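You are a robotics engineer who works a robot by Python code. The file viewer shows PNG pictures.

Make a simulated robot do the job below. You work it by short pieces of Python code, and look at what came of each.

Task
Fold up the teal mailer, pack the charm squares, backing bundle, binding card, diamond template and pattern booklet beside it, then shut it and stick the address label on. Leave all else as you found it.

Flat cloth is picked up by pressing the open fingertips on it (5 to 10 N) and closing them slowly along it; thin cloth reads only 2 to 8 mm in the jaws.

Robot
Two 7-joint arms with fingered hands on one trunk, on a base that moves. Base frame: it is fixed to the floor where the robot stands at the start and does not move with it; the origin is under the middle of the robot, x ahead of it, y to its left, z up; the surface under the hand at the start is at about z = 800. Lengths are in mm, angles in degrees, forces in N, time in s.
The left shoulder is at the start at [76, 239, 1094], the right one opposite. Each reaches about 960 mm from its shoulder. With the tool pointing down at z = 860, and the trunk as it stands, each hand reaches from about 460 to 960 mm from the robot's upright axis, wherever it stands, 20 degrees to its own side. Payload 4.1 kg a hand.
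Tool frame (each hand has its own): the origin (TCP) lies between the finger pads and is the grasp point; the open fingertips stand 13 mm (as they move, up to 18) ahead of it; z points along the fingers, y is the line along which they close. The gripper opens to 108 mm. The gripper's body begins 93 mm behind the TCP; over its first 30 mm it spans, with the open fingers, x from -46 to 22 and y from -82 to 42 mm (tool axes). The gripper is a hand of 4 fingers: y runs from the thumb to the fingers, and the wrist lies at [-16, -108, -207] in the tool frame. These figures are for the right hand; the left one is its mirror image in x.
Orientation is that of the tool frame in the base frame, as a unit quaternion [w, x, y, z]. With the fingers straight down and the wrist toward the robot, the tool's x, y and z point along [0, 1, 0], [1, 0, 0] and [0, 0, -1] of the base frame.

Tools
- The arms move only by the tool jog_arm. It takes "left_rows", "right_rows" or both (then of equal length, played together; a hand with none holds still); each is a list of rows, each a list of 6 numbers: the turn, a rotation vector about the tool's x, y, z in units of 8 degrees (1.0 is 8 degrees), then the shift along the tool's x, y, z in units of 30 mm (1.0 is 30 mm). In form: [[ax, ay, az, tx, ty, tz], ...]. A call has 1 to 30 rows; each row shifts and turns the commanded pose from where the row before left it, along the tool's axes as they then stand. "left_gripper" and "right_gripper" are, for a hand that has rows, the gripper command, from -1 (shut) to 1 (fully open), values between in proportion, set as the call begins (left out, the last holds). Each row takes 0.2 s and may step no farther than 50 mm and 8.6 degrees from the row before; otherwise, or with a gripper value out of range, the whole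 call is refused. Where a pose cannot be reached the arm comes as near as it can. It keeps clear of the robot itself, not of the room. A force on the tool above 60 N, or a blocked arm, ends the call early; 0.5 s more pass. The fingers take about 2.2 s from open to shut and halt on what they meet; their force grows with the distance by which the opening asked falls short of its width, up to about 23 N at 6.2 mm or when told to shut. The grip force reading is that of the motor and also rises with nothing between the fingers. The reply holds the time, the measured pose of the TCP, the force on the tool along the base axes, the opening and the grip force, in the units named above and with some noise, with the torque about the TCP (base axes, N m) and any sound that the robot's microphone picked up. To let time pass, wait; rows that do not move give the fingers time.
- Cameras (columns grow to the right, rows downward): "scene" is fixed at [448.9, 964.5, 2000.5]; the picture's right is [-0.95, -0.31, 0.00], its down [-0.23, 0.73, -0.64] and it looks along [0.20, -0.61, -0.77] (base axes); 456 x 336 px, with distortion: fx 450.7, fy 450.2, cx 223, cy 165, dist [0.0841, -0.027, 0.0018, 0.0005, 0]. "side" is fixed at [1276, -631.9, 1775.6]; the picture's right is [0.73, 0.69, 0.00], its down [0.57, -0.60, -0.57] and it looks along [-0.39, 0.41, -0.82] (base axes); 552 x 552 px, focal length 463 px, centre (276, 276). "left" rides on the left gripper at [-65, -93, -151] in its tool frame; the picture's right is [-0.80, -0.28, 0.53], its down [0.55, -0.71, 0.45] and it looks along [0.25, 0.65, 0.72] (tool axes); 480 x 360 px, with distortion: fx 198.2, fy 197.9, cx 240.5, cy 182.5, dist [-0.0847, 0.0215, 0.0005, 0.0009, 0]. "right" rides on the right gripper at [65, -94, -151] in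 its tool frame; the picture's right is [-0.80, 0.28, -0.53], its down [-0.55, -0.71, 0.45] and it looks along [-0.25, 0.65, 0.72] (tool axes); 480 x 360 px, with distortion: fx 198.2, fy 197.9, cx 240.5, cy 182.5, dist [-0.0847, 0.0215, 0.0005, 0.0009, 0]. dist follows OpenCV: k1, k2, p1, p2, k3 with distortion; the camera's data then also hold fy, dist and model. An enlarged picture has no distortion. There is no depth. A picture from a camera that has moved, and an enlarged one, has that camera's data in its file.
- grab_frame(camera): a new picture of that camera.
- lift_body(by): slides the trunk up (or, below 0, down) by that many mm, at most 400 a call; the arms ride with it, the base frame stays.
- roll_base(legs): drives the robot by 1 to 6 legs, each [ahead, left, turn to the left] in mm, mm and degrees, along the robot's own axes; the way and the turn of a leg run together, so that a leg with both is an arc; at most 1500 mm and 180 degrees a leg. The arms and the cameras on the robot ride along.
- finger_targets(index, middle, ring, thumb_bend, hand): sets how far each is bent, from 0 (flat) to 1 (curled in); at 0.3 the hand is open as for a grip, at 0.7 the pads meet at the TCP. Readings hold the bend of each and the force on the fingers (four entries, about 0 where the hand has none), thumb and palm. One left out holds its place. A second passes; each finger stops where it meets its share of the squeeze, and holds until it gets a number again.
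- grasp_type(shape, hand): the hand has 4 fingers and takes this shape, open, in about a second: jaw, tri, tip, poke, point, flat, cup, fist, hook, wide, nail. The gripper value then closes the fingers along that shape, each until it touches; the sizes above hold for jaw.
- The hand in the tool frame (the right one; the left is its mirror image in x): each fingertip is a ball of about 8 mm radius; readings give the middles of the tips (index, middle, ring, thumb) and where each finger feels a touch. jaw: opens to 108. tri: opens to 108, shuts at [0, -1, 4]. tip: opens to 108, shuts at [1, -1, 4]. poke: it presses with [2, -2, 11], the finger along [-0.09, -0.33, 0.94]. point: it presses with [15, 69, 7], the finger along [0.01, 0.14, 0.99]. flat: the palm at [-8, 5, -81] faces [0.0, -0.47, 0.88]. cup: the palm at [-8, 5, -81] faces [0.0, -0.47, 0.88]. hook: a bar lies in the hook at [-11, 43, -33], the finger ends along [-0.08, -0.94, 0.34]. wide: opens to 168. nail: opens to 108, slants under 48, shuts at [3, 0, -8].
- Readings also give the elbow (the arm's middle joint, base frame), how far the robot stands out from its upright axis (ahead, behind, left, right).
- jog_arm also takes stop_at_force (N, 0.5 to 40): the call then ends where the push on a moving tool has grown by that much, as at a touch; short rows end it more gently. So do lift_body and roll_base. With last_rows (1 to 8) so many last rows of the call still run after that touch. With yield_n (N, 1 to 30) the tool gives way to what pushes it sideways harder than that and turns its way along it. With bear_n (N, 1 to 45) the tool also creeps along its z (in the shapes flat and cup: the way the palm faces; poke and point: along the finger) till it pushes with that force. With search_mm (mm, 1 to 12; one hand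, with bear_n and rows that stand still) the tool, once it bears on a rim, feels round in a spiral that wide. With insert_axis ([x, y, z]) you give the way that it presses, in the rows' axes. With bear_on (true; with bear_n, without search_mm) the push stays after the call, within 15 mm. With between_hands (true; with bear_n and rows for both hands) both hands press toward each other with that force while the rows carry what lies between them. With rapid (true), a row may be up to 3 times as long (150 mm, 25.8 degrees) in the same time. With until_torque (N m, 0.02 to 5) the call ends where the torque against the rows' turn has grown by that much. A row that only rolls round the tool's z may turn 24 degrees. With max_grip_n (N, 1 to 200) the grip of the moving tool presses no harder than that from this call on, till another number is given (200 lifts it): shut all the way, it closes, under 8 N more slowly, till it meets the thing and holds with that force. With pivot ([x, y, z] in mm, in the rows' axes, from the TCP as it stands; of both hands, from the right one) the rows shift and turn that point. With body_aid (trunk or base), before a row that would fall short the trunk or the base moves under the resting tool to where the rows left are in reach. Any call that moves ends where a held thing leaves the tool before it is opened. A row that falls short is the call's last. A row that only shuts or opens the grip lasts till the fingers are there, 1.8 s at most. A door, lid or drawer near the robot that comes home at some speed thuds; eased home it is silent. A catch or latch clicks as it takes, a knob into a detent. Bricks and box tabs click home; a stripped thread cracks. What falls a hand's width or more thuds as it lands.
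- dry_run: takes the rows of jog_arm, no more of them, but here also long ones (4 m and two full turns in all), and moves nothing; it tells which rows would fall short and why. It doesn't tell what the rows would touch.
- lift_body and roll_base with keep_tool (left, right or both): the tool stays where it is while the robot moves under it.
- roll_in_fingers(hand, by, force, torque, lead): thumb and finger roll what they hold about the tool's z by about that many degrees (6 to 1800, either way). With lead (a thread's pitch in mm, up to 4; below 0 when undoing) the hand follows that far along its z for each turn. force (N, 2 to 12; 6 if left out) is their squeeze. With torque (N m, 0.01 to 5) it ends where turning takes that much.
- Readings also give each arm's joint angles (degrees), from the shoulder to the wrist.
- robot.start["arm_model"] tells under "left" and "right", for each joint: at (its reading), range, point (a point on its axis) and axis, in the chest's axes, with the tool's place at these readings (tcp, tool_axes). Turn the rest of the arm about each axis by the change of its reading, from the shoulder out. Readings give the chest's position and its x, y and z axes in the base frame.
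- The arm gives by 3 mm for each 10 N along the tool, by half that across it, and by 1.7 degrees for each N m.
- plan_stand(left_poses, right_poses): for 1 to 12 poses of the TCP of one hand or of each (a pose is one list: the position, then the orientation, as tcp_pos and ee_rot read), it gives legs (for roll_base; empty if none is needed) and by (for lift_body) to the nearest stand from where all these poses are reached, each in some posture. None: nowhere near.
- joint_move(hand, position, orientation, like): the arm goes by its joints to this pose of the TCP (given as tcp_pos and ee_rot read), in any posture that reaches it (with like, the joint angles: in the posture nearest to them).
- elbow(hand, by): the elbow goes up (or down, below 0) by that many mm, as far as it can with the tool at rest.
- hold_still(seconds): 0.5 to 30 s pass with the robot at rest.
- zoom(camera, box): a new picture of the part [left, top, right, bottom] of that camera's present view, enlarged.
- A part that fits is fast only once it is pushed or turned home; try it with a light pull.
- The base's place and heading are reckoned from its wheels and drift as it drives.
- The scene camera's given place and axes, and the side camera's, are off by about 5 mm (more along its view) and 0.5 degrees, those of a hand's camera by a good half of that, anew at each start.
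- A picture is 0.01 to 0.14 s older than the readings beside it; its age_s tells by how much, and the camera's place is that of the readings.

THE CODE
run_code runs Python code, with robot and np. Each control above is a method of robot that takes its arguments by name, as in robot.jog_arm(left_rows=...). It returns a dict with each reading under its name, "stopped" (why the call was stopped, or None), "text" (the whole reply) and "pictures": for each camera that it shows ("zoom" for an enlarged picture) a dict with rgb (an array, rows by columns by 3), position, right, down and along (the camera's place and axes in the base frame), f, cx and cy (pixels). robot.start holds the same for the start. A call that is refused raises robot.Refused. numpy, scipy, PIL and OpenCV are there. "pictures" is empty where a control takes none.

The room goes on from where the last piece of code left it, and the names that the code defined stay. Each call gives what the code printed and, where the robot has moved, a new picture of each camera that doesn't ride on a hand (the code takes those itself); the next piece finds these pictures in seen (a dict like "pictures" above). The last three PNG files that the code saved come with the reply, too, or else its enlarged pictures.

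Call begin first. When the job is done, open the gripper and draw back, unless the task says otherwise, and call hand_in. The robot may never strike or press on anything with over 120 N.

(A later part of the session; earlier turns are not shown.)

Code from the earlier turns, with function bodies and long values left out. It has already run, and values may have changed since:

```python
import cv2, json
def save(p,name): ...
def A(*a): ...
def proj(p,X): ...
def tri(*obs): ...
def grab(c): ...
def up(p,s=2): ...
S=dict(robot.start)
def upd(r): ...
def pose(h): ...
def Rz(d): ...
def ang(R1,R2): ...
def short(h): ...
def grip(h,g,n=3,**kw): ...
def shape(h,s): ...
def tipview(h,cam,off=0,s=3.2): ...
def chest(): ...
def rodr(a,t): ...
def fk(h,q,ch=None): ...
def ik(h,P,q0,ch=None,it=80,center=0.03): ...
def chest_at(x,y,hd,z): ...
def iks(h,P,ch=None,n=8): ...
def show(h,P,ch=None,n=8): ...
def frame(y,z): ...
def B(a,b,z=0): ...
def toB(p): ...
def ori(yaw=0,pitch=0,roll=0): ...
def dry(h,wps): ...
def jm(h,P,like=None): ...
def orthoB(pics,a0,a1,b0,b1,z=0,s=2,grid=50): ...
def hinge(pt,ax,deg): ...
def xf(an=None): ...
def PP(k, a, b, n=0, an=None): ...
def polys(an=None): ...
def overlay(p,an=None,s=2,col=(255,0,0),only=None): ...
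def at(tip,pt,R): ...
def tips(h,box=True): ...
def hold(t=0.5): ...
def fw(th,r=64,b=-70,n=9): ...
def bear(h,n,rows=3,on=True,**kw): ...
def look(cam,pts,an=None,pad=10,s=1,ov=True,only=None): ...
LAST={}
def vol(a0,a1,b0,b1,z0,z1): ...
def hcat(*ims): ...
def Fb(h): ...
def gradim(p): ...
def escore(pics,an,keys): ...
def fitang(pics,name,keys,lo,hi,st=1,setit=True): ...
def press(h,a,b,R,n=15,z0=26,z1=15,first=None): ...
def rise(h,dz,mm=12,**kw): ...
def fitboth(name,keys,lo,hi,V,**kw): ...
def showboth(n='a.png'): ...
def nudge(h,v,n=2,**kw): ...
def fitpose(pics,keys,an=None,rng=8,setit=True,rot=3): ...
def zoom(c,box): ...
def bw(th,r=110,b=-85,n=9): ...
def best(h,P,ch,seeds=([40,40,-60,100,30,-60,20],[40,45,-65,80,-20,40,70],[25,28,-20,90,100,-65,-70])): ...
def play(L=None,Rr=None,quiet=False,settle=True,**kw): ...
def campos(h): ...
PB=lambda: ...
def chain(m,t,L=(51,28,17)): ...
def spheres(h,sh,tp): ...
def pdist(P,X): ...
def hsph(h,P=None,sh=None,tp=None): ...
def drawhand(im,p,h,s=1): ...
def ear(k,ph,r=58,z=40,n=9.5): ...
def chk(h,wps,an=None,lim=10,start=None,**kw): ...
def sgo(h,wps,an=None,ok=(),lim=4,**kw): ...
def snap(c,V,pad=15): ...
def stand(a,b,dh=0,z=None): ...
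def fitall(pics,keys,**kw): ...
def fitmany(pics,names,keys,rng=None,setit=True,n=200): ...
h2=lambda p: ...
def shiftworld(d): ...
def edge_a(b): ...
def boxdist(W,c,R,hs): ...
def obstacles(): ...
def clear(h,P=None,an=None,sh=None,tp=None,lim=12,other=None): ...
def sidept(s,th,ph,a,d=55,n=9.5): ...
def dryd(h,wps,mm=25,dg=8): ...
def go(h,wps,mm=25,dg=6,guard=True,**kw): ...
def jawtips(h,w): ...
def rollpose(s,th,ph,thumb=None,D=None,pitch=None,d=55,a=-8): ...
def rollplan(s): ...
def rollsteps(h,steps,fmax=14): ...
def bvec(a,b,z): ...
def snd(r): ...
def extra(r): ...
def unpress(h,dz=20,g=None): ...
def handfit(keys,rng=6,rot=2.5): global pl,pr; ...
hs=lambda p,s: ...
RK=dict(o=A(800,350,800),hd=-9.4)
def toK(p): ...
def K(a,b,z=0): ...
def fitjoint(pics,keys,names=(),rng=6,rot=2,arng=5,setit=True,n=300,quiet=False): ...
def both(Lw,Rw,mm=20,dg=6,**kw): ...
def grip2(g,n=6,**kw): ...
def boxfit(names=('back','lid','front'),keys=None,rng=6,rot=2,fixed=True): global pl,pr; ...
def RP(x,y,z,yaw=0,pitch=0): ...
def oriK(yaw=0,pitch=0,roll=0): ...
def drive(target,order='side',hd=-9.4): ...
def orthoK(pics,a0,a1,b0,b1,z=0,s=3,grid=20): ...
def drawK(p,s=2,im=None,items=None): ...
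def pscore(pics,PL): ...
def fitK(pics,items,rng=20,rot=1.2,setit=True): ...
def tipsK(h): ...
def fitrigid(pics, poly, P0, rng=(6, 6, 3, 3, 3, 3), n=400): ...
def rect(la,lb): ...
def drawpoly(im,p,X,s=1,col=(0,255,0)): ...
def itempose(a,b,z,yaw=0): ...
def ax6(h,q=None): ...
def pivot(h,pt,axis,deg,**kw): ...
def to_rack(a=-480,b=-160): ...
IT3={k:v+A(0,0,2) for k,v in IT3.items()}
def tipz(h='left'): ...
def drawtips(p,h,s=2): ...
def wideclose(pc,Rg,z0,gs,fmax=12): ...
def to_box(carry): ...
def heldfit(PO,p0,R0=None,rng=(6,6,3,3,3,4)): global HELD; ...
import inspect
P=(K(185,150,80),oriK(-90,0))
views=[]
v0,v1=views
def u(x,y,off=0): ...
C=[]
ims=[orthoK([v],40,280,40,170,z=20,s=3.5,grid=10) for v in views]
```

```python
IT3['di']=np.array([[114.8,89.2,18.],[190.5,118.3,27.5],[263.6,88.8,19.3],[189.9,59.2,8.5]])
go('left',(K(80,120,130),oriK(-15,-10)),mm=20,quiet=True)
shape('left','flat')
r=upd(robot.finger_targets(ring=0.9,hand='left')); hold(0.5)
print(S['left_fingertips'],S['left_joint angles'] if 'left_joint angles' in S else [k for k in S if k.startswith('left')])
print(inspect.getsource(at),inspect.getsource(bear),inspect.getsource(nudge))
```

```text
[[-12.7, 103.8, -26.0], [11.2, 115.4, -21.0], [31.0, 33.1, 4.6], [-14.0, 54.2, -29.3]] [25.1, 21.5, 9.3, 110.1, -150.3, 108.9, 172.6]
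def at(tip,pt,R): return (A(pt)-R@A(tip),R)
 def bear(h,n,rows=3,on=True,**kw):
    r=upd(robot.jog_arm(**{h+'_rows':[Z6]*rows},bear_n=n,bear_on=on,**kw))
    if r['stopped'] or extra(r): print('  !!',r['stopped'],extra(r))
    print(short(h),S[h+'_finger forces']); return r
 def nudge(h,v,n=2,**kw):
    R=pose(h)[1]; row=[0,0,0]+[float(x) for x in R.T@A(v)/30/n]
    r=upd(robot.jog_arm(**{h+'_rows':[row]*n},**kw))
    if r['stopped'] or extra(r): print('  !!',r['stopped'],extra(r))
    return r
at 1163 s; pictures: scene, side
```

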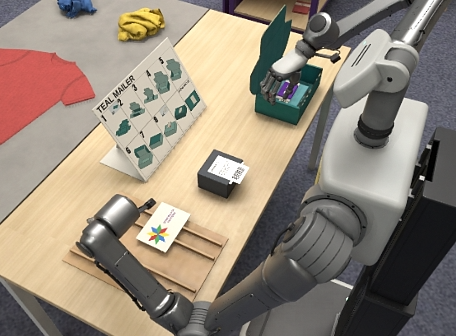

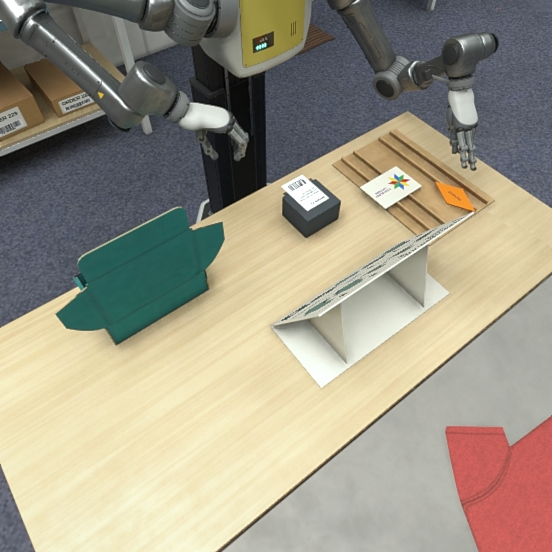

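```python
hold(1.5); print(S['left_fingertips'])
upd(robot.finger_targets(index=0.1,middle=0.1,ring=1.0,hand='left')); hold(1.0); print(S['left_fingertips'],[ (k,S[k]) for k in S if k.startswith('left') and 'bend' in k])
upd(robot.finger_targets(index=0.2,middle=0.2,hand='left')); hold(1.0); print(S['left_fingertips'])
V=[K(a,b,z) for a in(40,280) for b in (30,200) for z in (0,200)]
save(hcat(look('side',V,ov=False),up(grab('left'),1.5)),'b.png')
```

```text
[[-12.7, 103.8, -26.0], [11.2, 115.4, -21.0], [27.4, -18.5, -21.1], [-14.0, 54.2, -29.3]]
[[-12.0, 92.0, -13.3], [10.4, 98.4, -7.6], [25.8, -19.0, -58.4], [-14.0, 54.2, -29.3]] [('left_bend', [0.09, 0.1, 0.95, 0.31])]
[[-9.4, 80.3, -5.6], [11.2, 80.9, 1.0], [27.2, -11.3, -67.7], [-13.9, 51.6, -27.4]]
at 1169 s; pictures: scene, side, b.png
```

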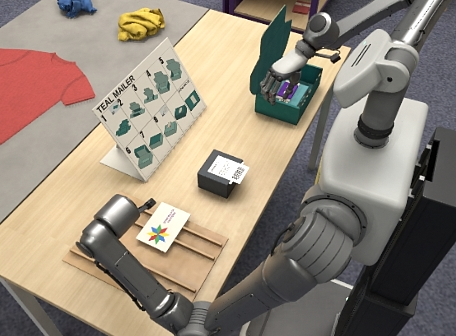

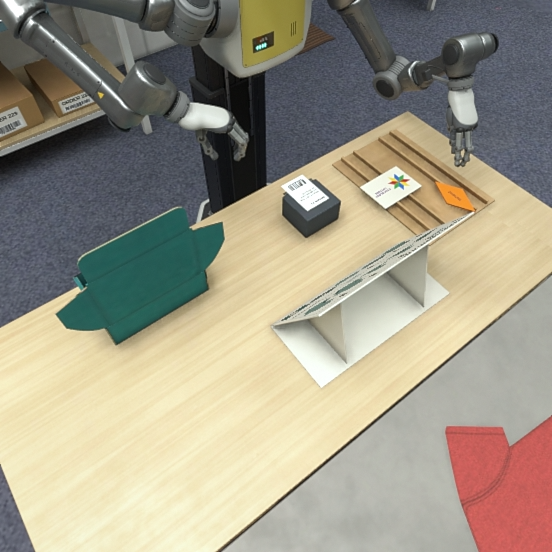

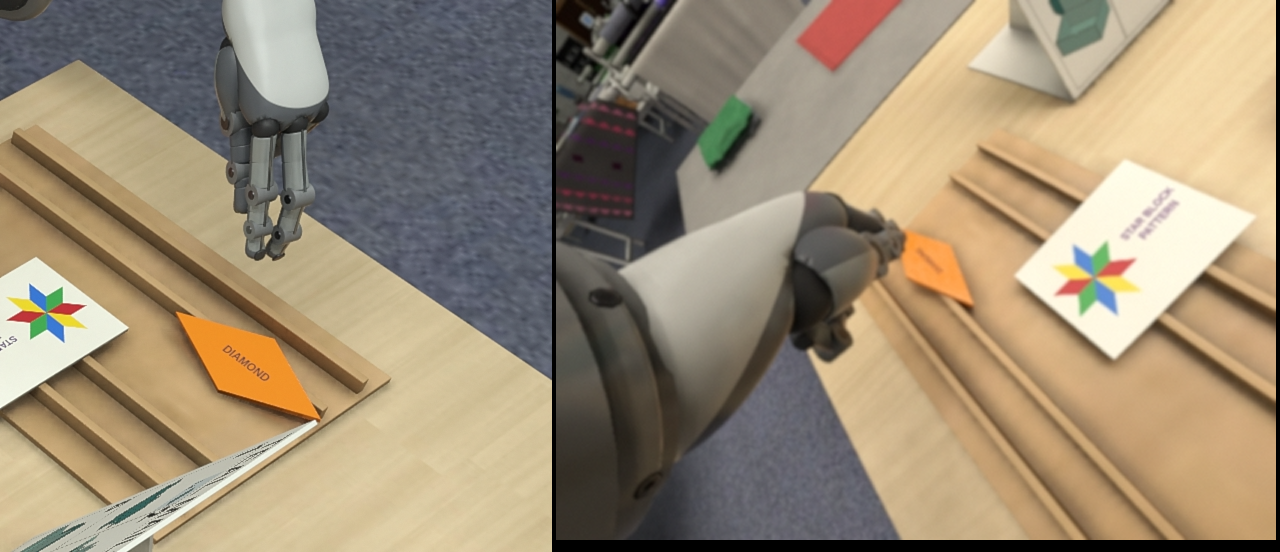

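```python
upd(robot.finger_targets(middle=0.15,hand='left')); hold(1.0); T=np.array(S['left_fingertips']); print(T)
from scipy.optimize import least_squares
def res(x):
    R=Rz(-RK['hd'])@oriK(x[0],10,x[1]); d=R@(T[1]-T[0]); return [d[0],d[2]]
x=least_squares(res,[-20,0]).x; print(x)
Rd=oriK(x[0],10,x[1]); print((Rz(-RK['hd'])@Rd@(T-T[1]).T).T)
P=at(T[1],K(190,108,48),Rd); print(chk('left',[P]),dryd('left',[P,(P[0]+A(0,0,-20),Rd),(P[0]+A(3,15,-20),Rd)]))
go('left',P,mm=15,quiet=True); print(tipsK('left'))
save(hcat(look('side',V,ov=False),up(grab('left'),1.5)),'b.png')
```

```text
[[ -9.4  80.3  -5.6]
 [ 10.7  90.1  -3. ]
 [ 27.2 -11.3 -67.7]
 [-13.9  51.6 -27.4]]
[26.7  2.4]
[[  -0.   -22.5    0. ]
 [   0.     0.     0. ]
 [-105.8  -36.9   46.8]
 [ -26.3  -41.5   16.3]]
Traceback (most recent call last):
  File "code128", line 7, in <module>
    P=at(T[1],K(190,108,48),Rd); print(chk('left',[P]),dryd('left',[P,(P[0]+A(0,0,-20),Rd),(P[0]+A(3,15,-20),Rd)]))
                                       ~~~^^^^^^^^^^^^
  File "code43", line 6, in chk
    for s in clear(h,P,an,lim=lim,**kw):
             ~~~~~^^^^^^^^^^^^^^^^^^^^^
  File "code61", line 19, in clear
    for k,o in obstacles().items():
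               ~~~~~~~~~^^
  File "code61", line 9, in obstacles
    U=C['TR']-C['TL'];V=C['BL']-C['TL']; Rc=np.c_[U/np.linalg.norm(U),V/np.linalg.norm(V),np.cross(U,V)/np.linalg.norm(np.cross(U,V))]
      ~^^^^^^
TypeError: list indices must be integers or slices, not str
at 1171 s; pictures: scene, side
```

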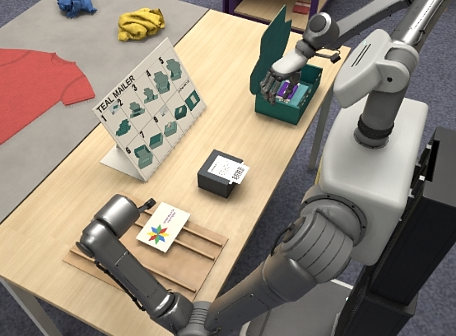

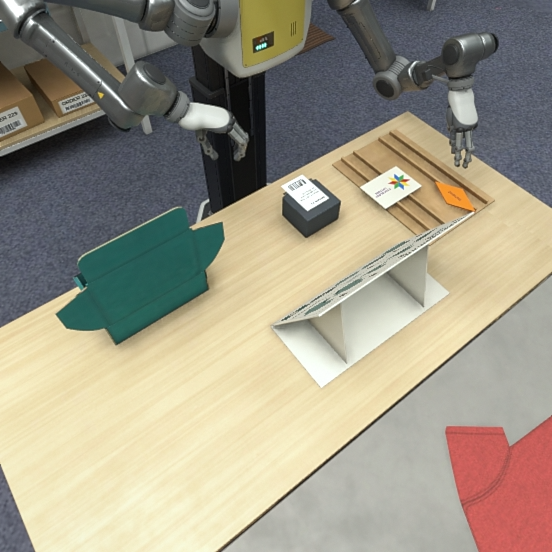

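```python
C={'BL':A(978,160,803),'TL':A(1134,133,1064),'TR':A(1063,-282,1064)}
sc=grab('scene'); print(proj(sc,np.array([C['TL'],C['TR'],C['BL']])))
Tp=np.array(S['left_fingertips'])
def hov(yaw):
    f=lambda x:[(Rz(-RK['hd'])@oriK(yaw,10,x[0])@(Tp[1]-Tp[0]))[2]]
    x=least_squares(f,[0]).x; return oriK(yaw,10,x[0])
for yaw in (-15,0,10,26):
    Rd=hov(yaw); P=at(Tp[1],K(190,108,48),Rd); print(yaw,(Rz(-RK['hd'])@Rd@(Tp[0]-Tp[1])),chk('left',[P]),dryd('left',[P,(P[0]+A(0,0,-20),Rd),(P[0]+A(3,15,-20),Rd)])[:120])
```

```text
[[ 90.1 109. ]
 [165.2  36.2]
 [146.  181.5]]
-15 [-15.  -16.8  -0. ] {} every row is in reach
0 [-10.1 -20.1  -0. ] {} left hand would fall short: row 4, 5 (row 4: joint 5, 7 at its end (1 is at the shoulder); short by 11.0 mm and 3.0 degr
10 [ -6.5 -21.6  -0. ] {} left hand would fall short: row 3, 4, 5 (row 3: joint 5, 7 at its end (1 is at the shoulder); short by 24.0 mm and 7.0 d
26 [ -0.3 -22.5  -0. ] {} left hand would fall short: row 2, 3, 4, 5, 6 (row 2: joint 5, 7 at its end (1 is at the shoulder); short by 14.0 mm and
at 1171 s; pictures: scene, side
```

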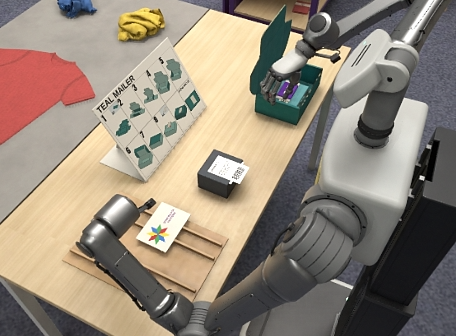

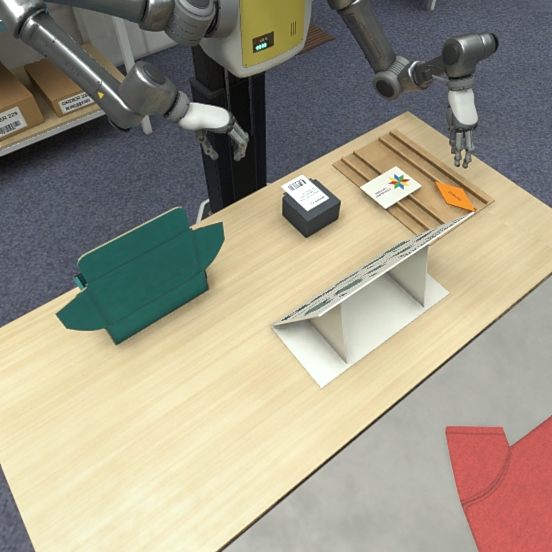

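```python
Rd=hov(-15); P=at(Tp[1],K(193,108.5,45),Rd)
go('left',P,mm=15,quiet=True); hold(0.5); print(tipsK('left')[:2])
d=A(193,108.5,0)-tipsK('left')[1]; d[2]=0
nudge('left',Rz(RK['hd'])@d,1); print(tipsK('left')[:2])
V=[K(a,b,z) for a in(110,270) for b in (50,160) for z in (0,70)]
a=look('side',V,ov=False)
r=nudge('left',[0,0,-16],8,stop_at_force=2.5); print(tipsK('left')[:2],S['left_finger forces'],S['left_force'] if 'left_force' in S else Fb('left'))
save(hcat(a,look('side',V,ov=False)),'b.png')
```

```text
[[178.2  91.9  45.4]
 [193.2 108.7  45.4]]
[[178.5  90.8  45.7]
 [193.5 107.6  45.7]]
  !! stopped in row 8 (left hand): the force on the tool changed by as much as was asked; the commanded pose now lies on the row's line, as far along as the tool got []
[[174.5  89.2  29.4]
 [193.8 105.8  34.1]] [1.0, 1.0, 0.0, 0.0, 0.0, 0.0] [ 0.3 -0.2  2.1]
at 1177 s; pictures: scene, side, b.png
```

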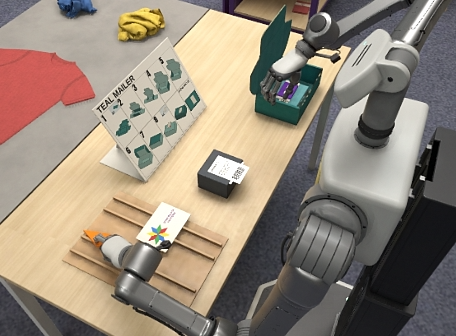

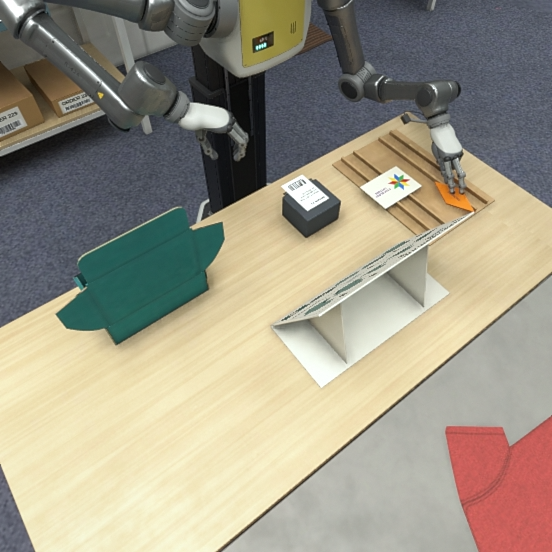

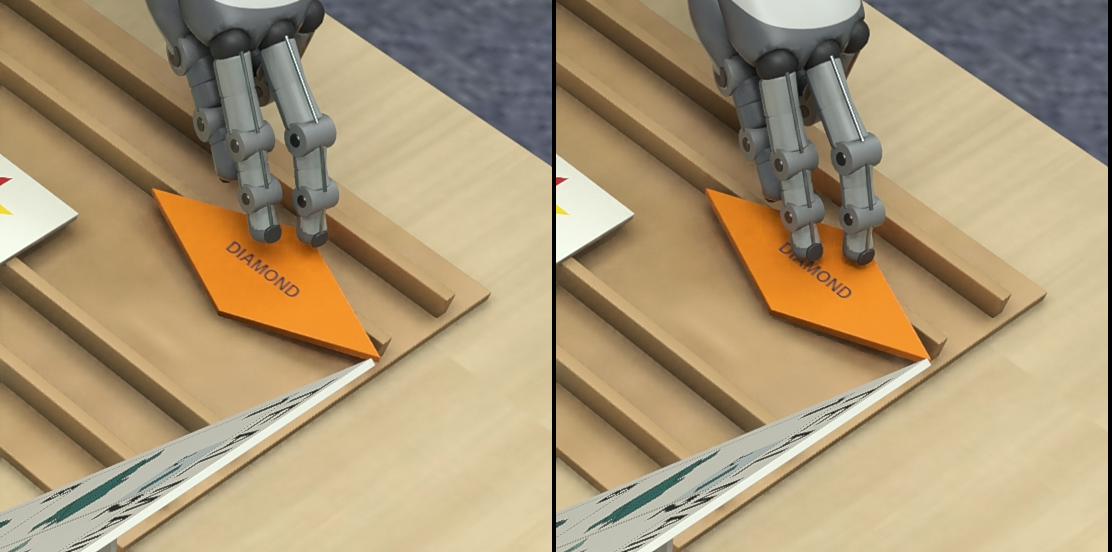

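```python
def kv(a,b,z): return Rz(RK['hd'])@A(a,b,z)
a=look('side',V,ov=False)
nudge('left',kv(0,6,0),4); hold(0.5); print(tipsK('left')[:2],S['left_finger forces'],Fb('left'))
b=look('side',V,ov=False)
save(hcat(a,b,drawK(LAST['side'],1)),'b.png')
```

```text
[[175.2  94.2  30. ]
 [194.7 108.1  35.8]] [1.8, 0.9, 0.0, 0.0, 0.0, 0.0] [-0.3 -0.9  2.5]
at 1179 s; pictures: scene, side, b.png
```

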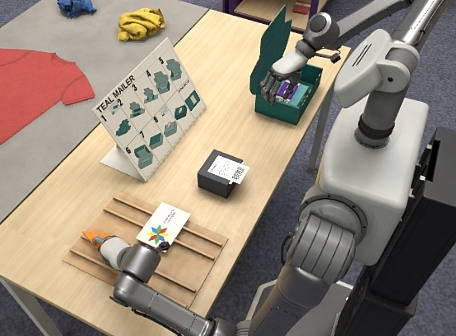

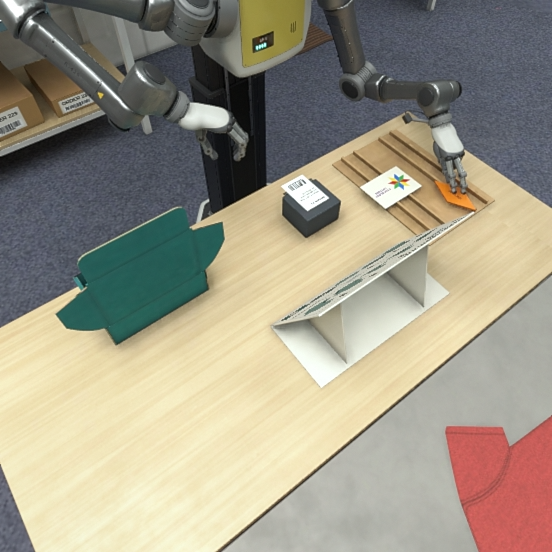

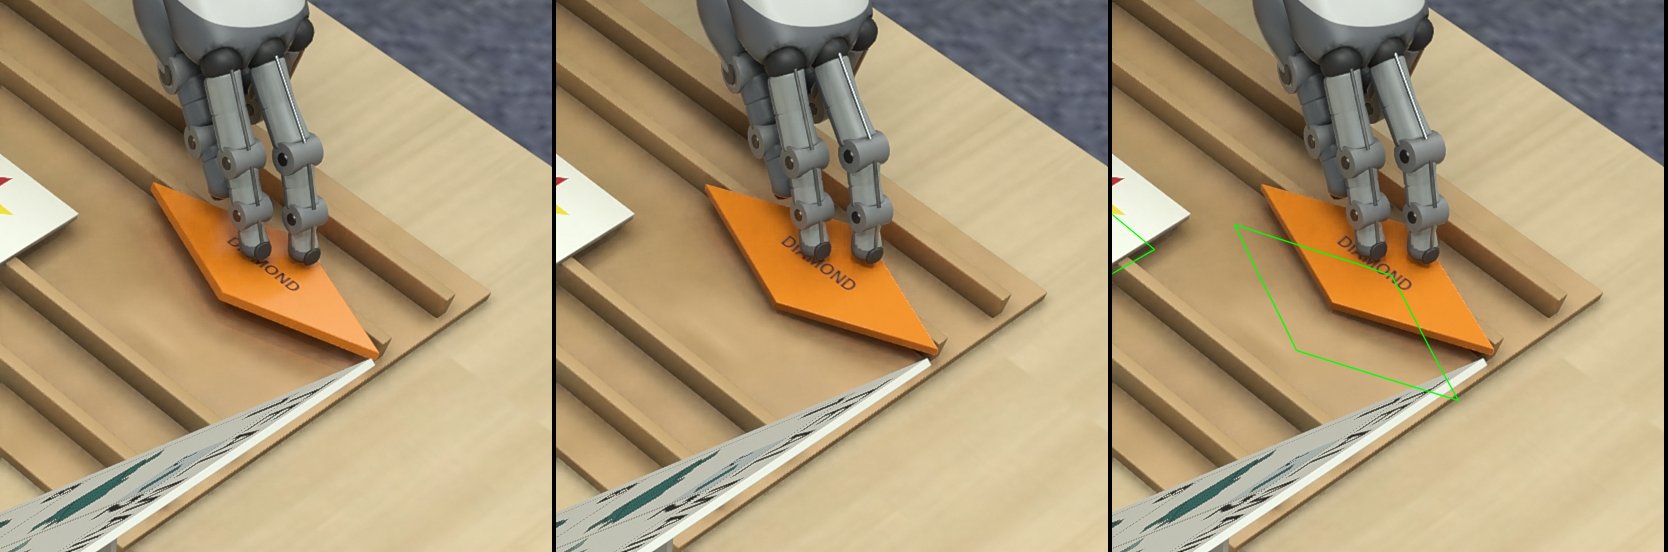

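```python
def syncfixed(cam='side'):
    p=snap(cam,[K(a,b,20) for a in(-30,140) for b in (-140,80)])
    o0,h0=RK['o'].copy(),RK['hd']
    cen=K(52,-33,20)
    fitK([p],['bk'],rng=35,rot=2); d=cen-K(52,-33,20); dh=h0-RK['hd']
    RK['o'],RK['hd']=o0,h0; print(d,dh); return d,dh
d,dh=syncfixed('side')
```

```text
[800.3 347.8 800. ] -9.23 0.99
[ -1.  -31.9   0. ] -1.8835168997755218
at 1180 s; pictures: 1421_zoom.png
```

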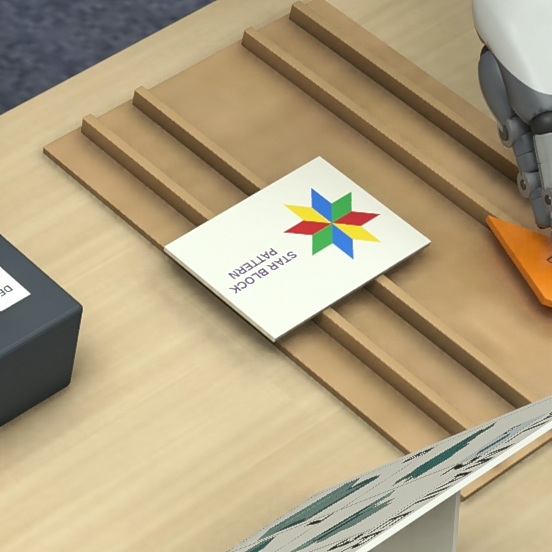

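```python
RKS=dict(o=A(800.3,347.8,800),hd=-9.23)
def sideK(a0=100,a1=275,b0=50,b1=165,z=22.5,s=4,cam='side'):
    sv=dict(RK); RK.update(RKS)
    try:
        p=snap(cam,[K(a,b,z) for a in(a0,a1) for b in (b0,b1)],pad=4)
        return orthoK([p],a0,a1,b0,b1,z=z,s=s,grid=10),p
    finally: RK.update(sv)
a,pa=sideK()
nudge('left',kv(0,6,0),4); hold(0.5); print(tipsK('left')[:2],S['left_finger forces'],Fb('left'))
b,pb=sideK()
save(hcat(a,b,pb['rgb']),'b.png')
```

```text
[[177.4 100.7  33. ]
 [194.2 117.7  34.4]] [3.9, 0.1, 0.1, 0.1, 0.0, 0.1] [-0.4  0.6  3.1]
at 1182 s; pictures: scene, side, b.png
```

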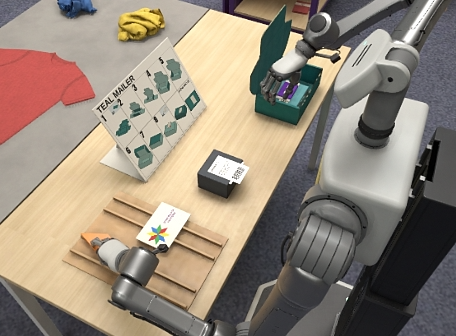

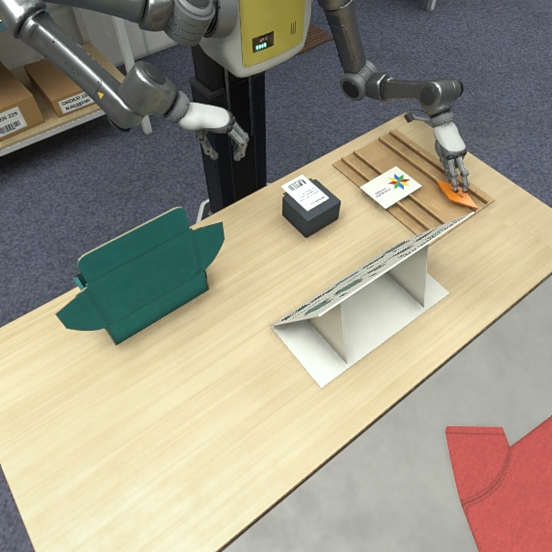

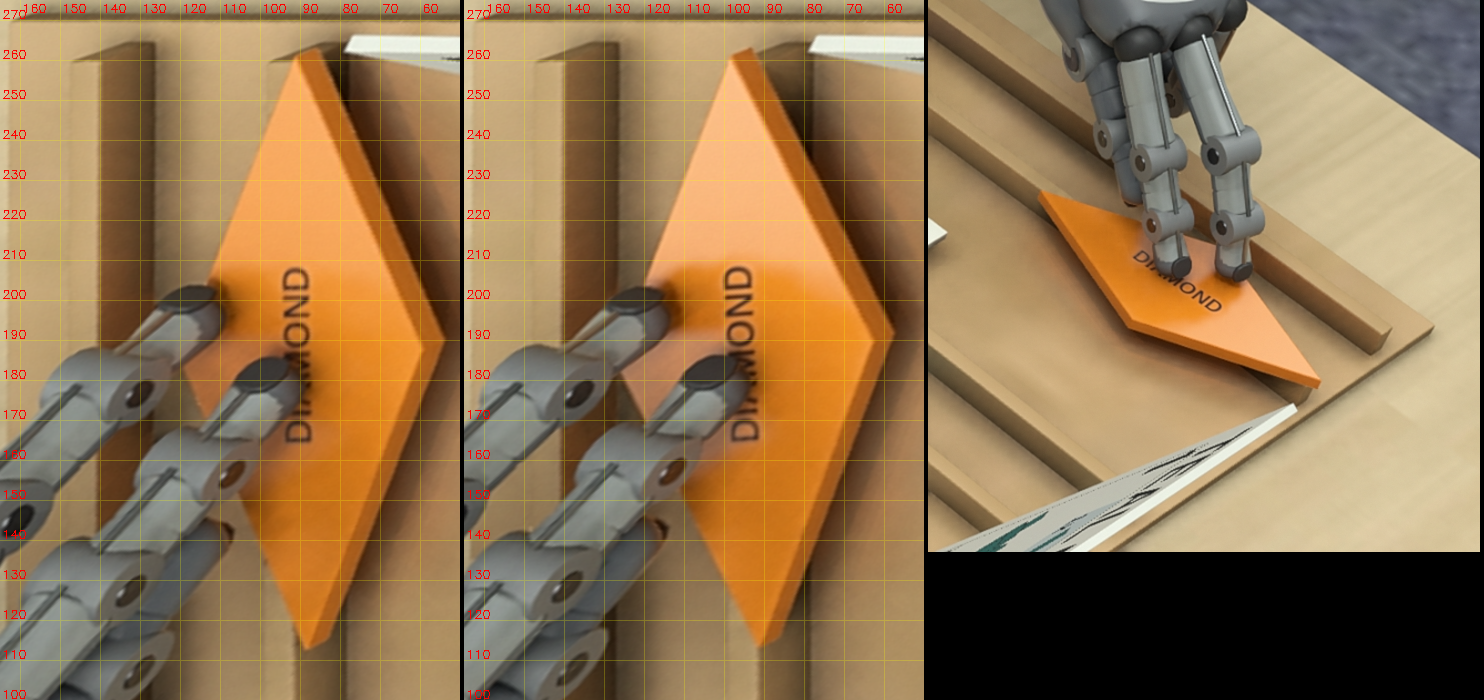

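```python
nudge('left',kv(0,5,0.5),4); hold(0.5); print(tipsK('left')[:2],S['left_finger forces'],Fb('left'))
b,pb=sideK()
save(hcat(b,pb['rgb']),'b.png')
```

```text
[[177.3 108.6  32.3]
 [193.2 123.5  34.4]] [3.0, 0.0, 0.1, 0.0, 0.1, 0.0] [-0.6  0.4  2.8]
at 1183 s; pictures: scene, side, b.png
```

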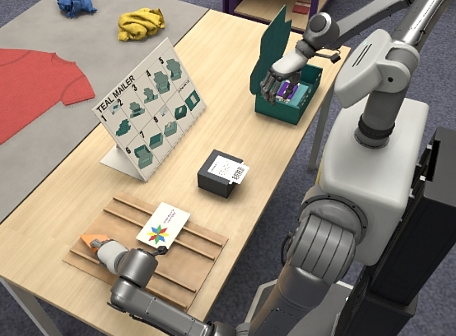

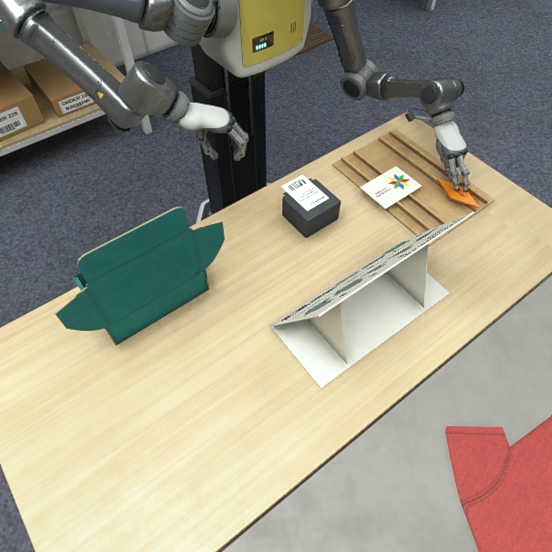

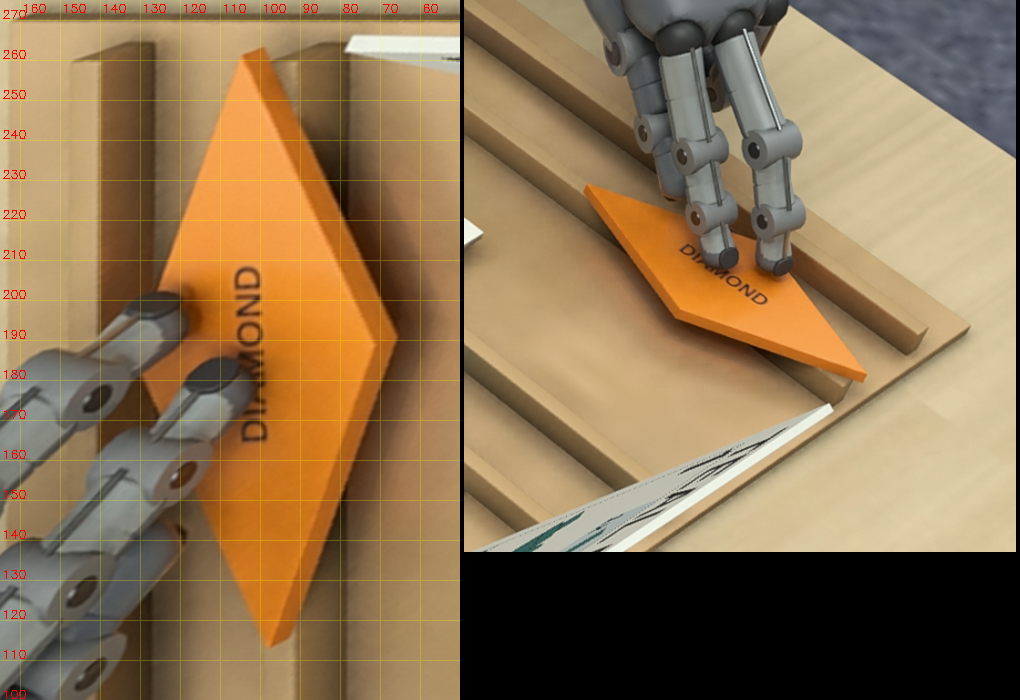

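```python
nudge('left',kv(0,-0.5,5),6); print(tipsK('left')[:2],S['left_finger forces'])
nudge('left',kv(0,0,25),5); hold(0.5)
b,pb=sideK()
save(hcat(b,pb['rgb']),'b.png')
```

```text
[[179.7 106.   35.5]
 [196.  122.8  36.3]] [0.1, 0.1, 0.1, 0.0, 0.1, 0.0]
at 1187 s; pictures: scene, side, b.png
```

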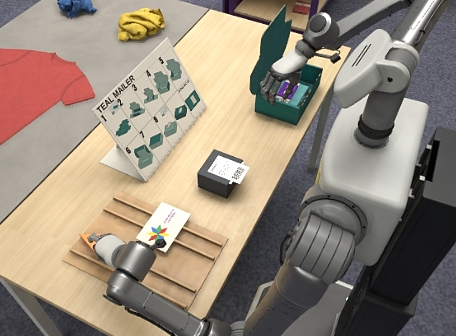

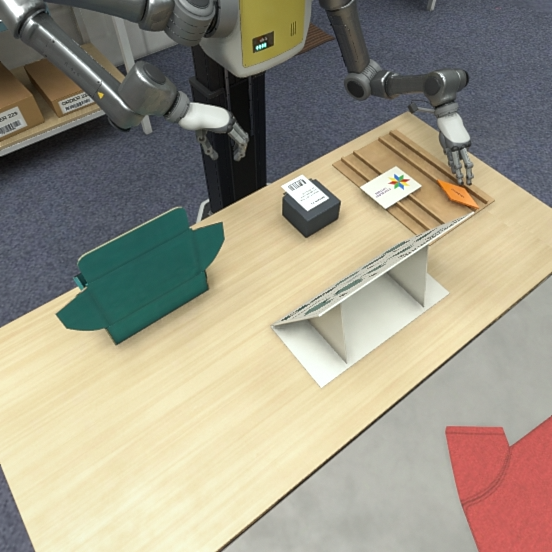

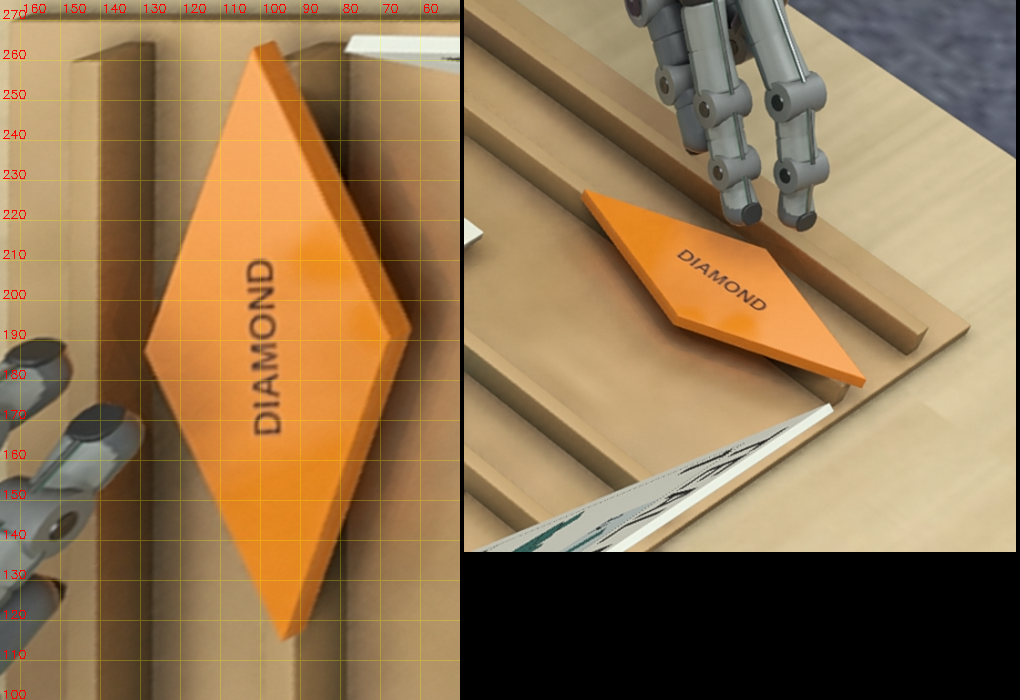

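```python
rise('left',40,mm=15,quiet=True)
shape('left','tri'); grip('left',0.22,6)
DI=np.array([[-74.5,0,0],[0,31,0],[74.5,0,0],[0,-31,0.]])
vs=[]
for P in [(K(150,160,70),oriK(-20,-15)),(K(185,140,62),oriK(-70,-10)),(K(190,103,55),oriK(-110,0))]:
    print(chk('left',[P]),dryd('left',[P]))
    go('left',P,mm=20,dg=6,quiet=True); hold(0.5)
    vs.append(snap('left',[K(a,b,z) for a in (100,275) for b in (60,160) for z in (10,30)]))
Pd=fitrigid(vs,DI,(K(190,102.5,22.5),Rz(RK['hd']+2.7)),rng=(3,3,2,2,1,2))
print(toK(Pd[0]),toK(Pd[0]+DI@Pd[1].T)); IT3['di']=toK(Pd[0]+DI@Pd[1].T)
print(S['left_gripper_width'],S['left_fingertips'])
save(hcat(*[drawK(v,1.3) for v in vs]),'a.png')
```

```text
{} every row is in reach
{} every row is in reach
{} every row is in reach
fit [-3.1 -1.6  3.9 -0.7  0.7  0.3] 0.63
[187.  100.7  26.4] [[112.6  96.8  27.3]
 [185.3 131.7  26. ]
 [261.3 104.7  25.5]
 [188.6  69.8  26.8]]
65.6 [[-8.7, 40.0, 5.2], [8.5, 39.9, 4.1], [27.6, -8.1, -60.0], [4.7, -39.6, 3.0]]
at 1201 s; pictures: scene, side, a.png
```

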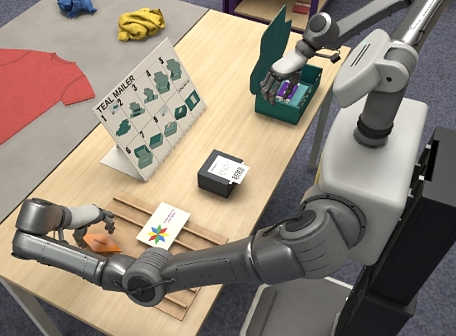

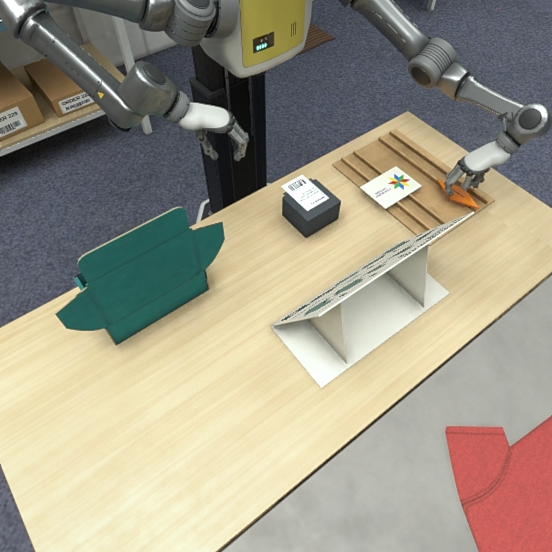

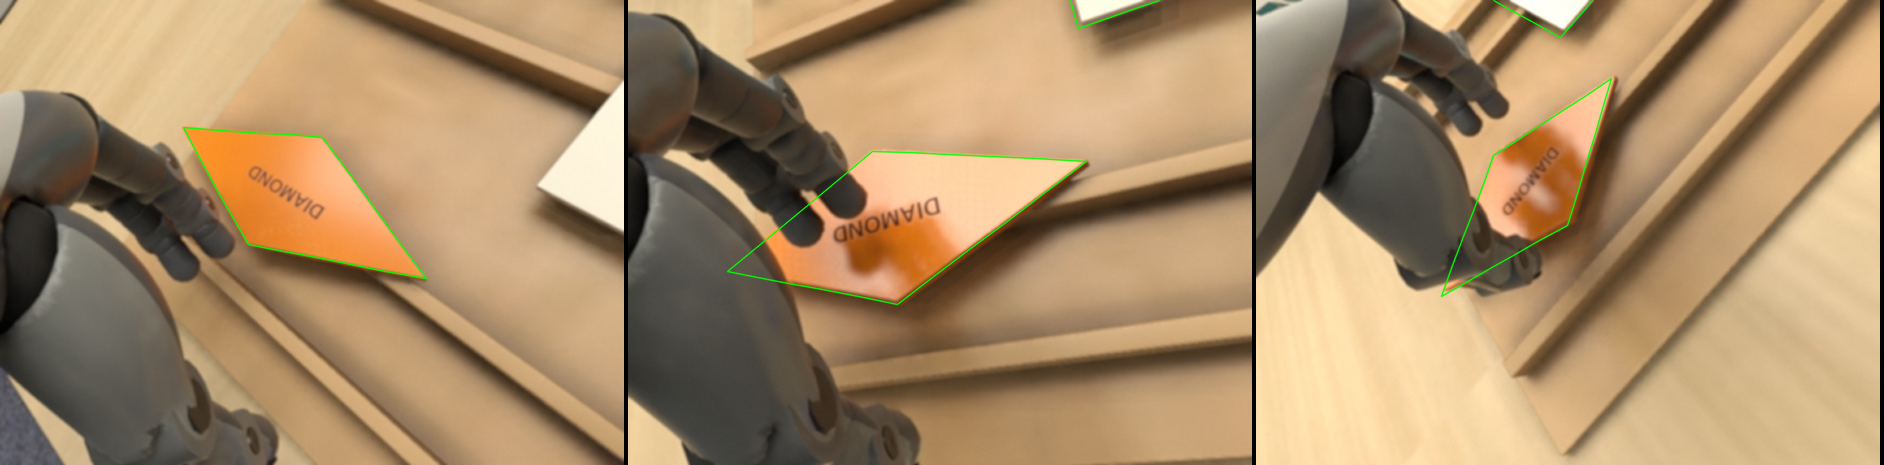

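```python
Rg=oriK(-109.7,0)
cen=K(188,101.7,0)+Rg@A(-4,0,0)
go('left',(cen+A(0,0,40),Rg),mm=6,quiet=True); hold(0.5)
print(toK(pose('left')[0]),tipsK('left'))
z1=snap('left',[K(a,b,z) for a in (140,240) for b in (55,150) for z in (15,40)],pad=5)
def balls(im,p,h,s,r=8.3):
    for t in tips(h,False):
        d=np.linalg.norm(t-p['position']); uv=(proj(p,t[None])[0]+.5)*s-.5
        e=(proj(p,(t+r*A(p['right']))[None])[0]+.5)*s-.5
        cv2.circle(im,(int(round(uv[0])),int(round(uv[1]))),int(round(np.linalg.norm(e-uv))),(0,255,255),1,cv2.LINE_AA)
    return im
b,pb=sideK(140,240,55,165,z=24,s=6)
save(hcat(balls(drawK(z1,2),z1,'left',2),pb['rgb']),'a.png')
```

```text
[185.5 104.2  41.4] [[163.9  69.5  36.2]
 [180.1  63.8  37.3]
 [214.2 102.6 101.4]
 [203.3 139.9  38.4]]
at 1203 s; pictures: scene, side, a.png
```

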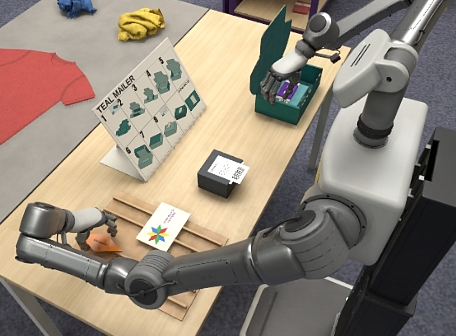

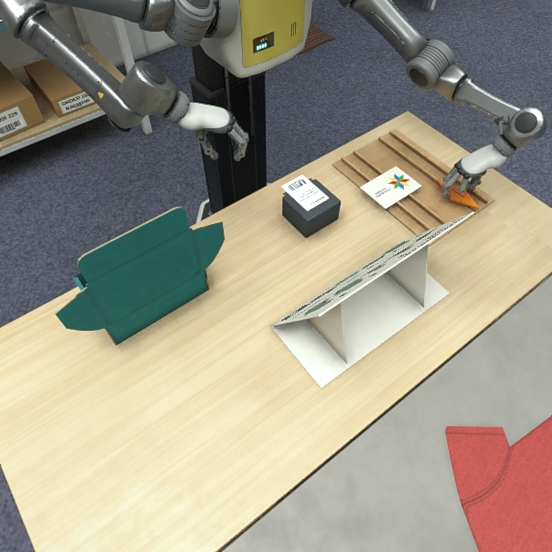

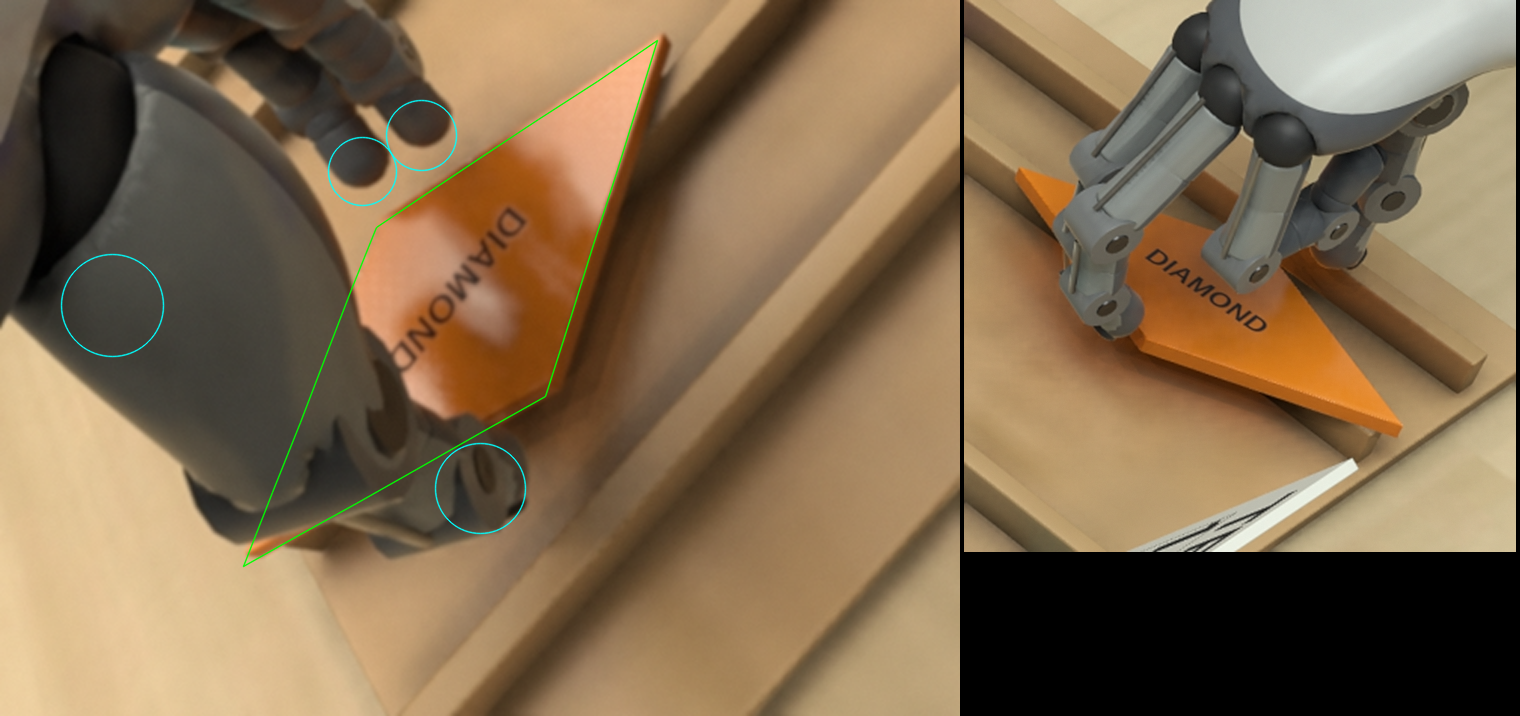

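```python
nudge('left',kv(-1,-1,0),1)
r=nudge('left',kv(0,0,-17),10,stop_at_force=1.5); hold(0.5)
print(toK(pose('left')[0]),tipsK('left'),S['left_finger forces'])
z1=snap('left',[K(a,b,z) for a in (140,240) for b in (55,150) for z in (15,40)],pad=5)
b,pb=sideK(140,240,55,165,z=24,s=6)
save(hcat(balls(drawK(z1,2),z1,'left',2),pb['rgb']),'a.png')
```

```text
[183.6 102.7  24.6] [[162.   67.9  19.4]
 [178.2  62.3  20.5]
 [212.3 101.1  84.6]
 [201.3 138.4  21.6]] [0.0, 0.0, 0.0, 0.1, 0.1, 0.0]
at 1206 s; pictures: scene, side, a.png
```

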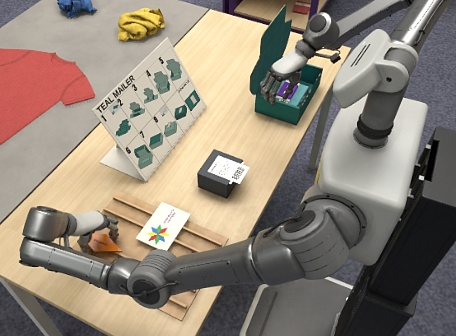

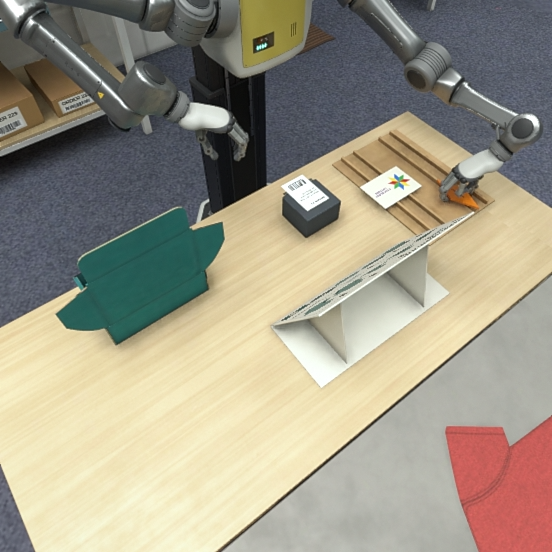

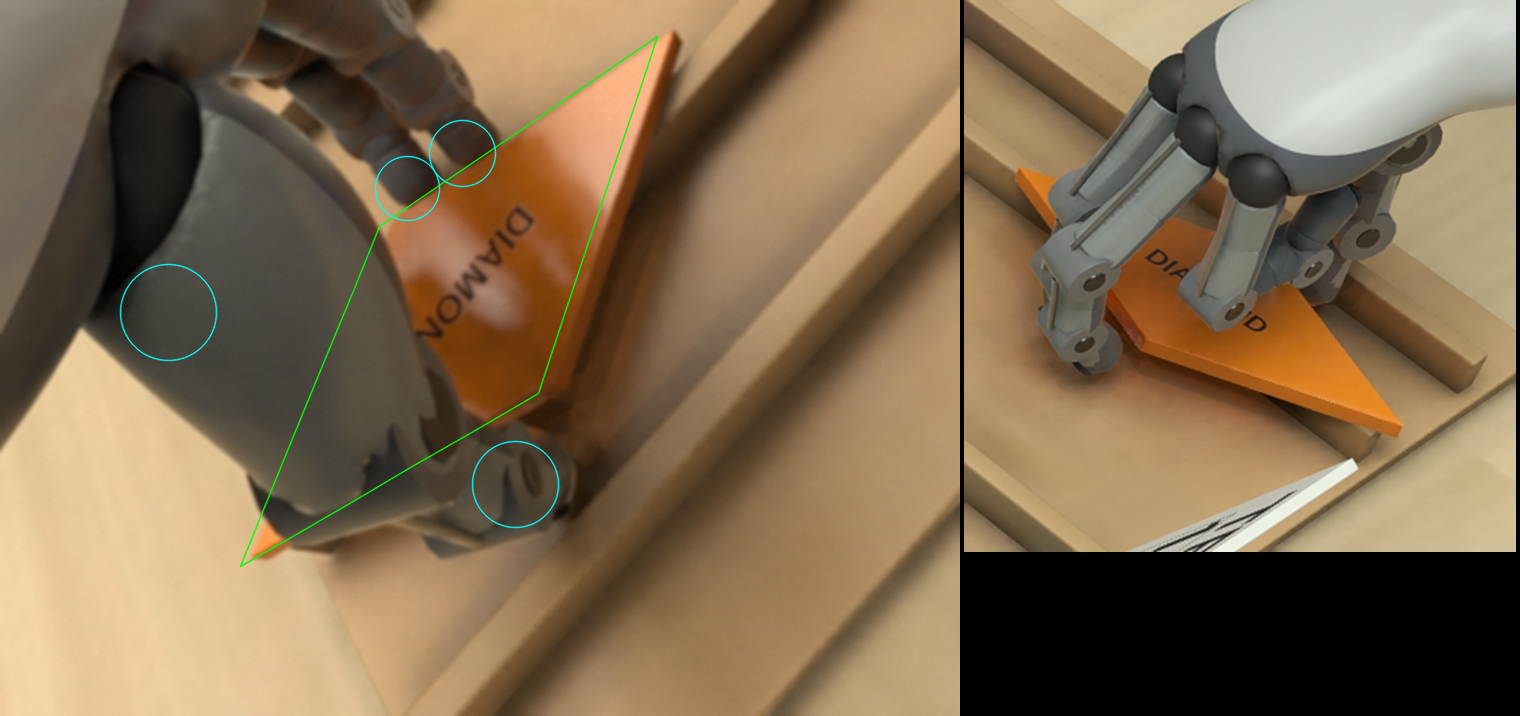

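```python
grip('left',-1,8,max_grip_n=7); hold(0.5)
print(S['left_gripper_width'],S['left_finger forces'],tipsK('left'))
b,pb=sideK(140,240,55,165,z=24,s=6)
f=S['left_finger forces']
if f[0]>1 and f[1]>1 and f[4]>3 and S['left_gripper_width']>50:
    nudge('left',kv(0,0,20),5); hold(0.5); print(S['left_gripper_width'],S['left_finger forces'],tipsK('left'))
z1=snap('left',[pose('left')[0]+kv(a,b,z) for a in (-70,70) for b in (-45,45) for z in (-10,10)],pad=5)
b,pc=sideK(120,260,55,165,z=40,s=6)
save(hcat(pb['rgb'],pc['rgb'],up(z1,1.5)),'a.png')
```

```text
52.5 [3.0, 3.7, 0.0, 0.0, 6.4, 0.0] [[162.5  73.6  20. ]
 [180.4  68.2  19.8]
 [210.   97.4  95.7]
 [198.2 135.5  21.2]]
52.5 [3.0, 3.6, 0.0, 0.1, 6.5, 0.0] [[161.   73.4  39.1]
 [178.9  68.   38.9]
 [208.5  97.1 114.9]
 [196.7 135.3  40.5]]
at 1211 s; pictures: scene, side, a.png
```

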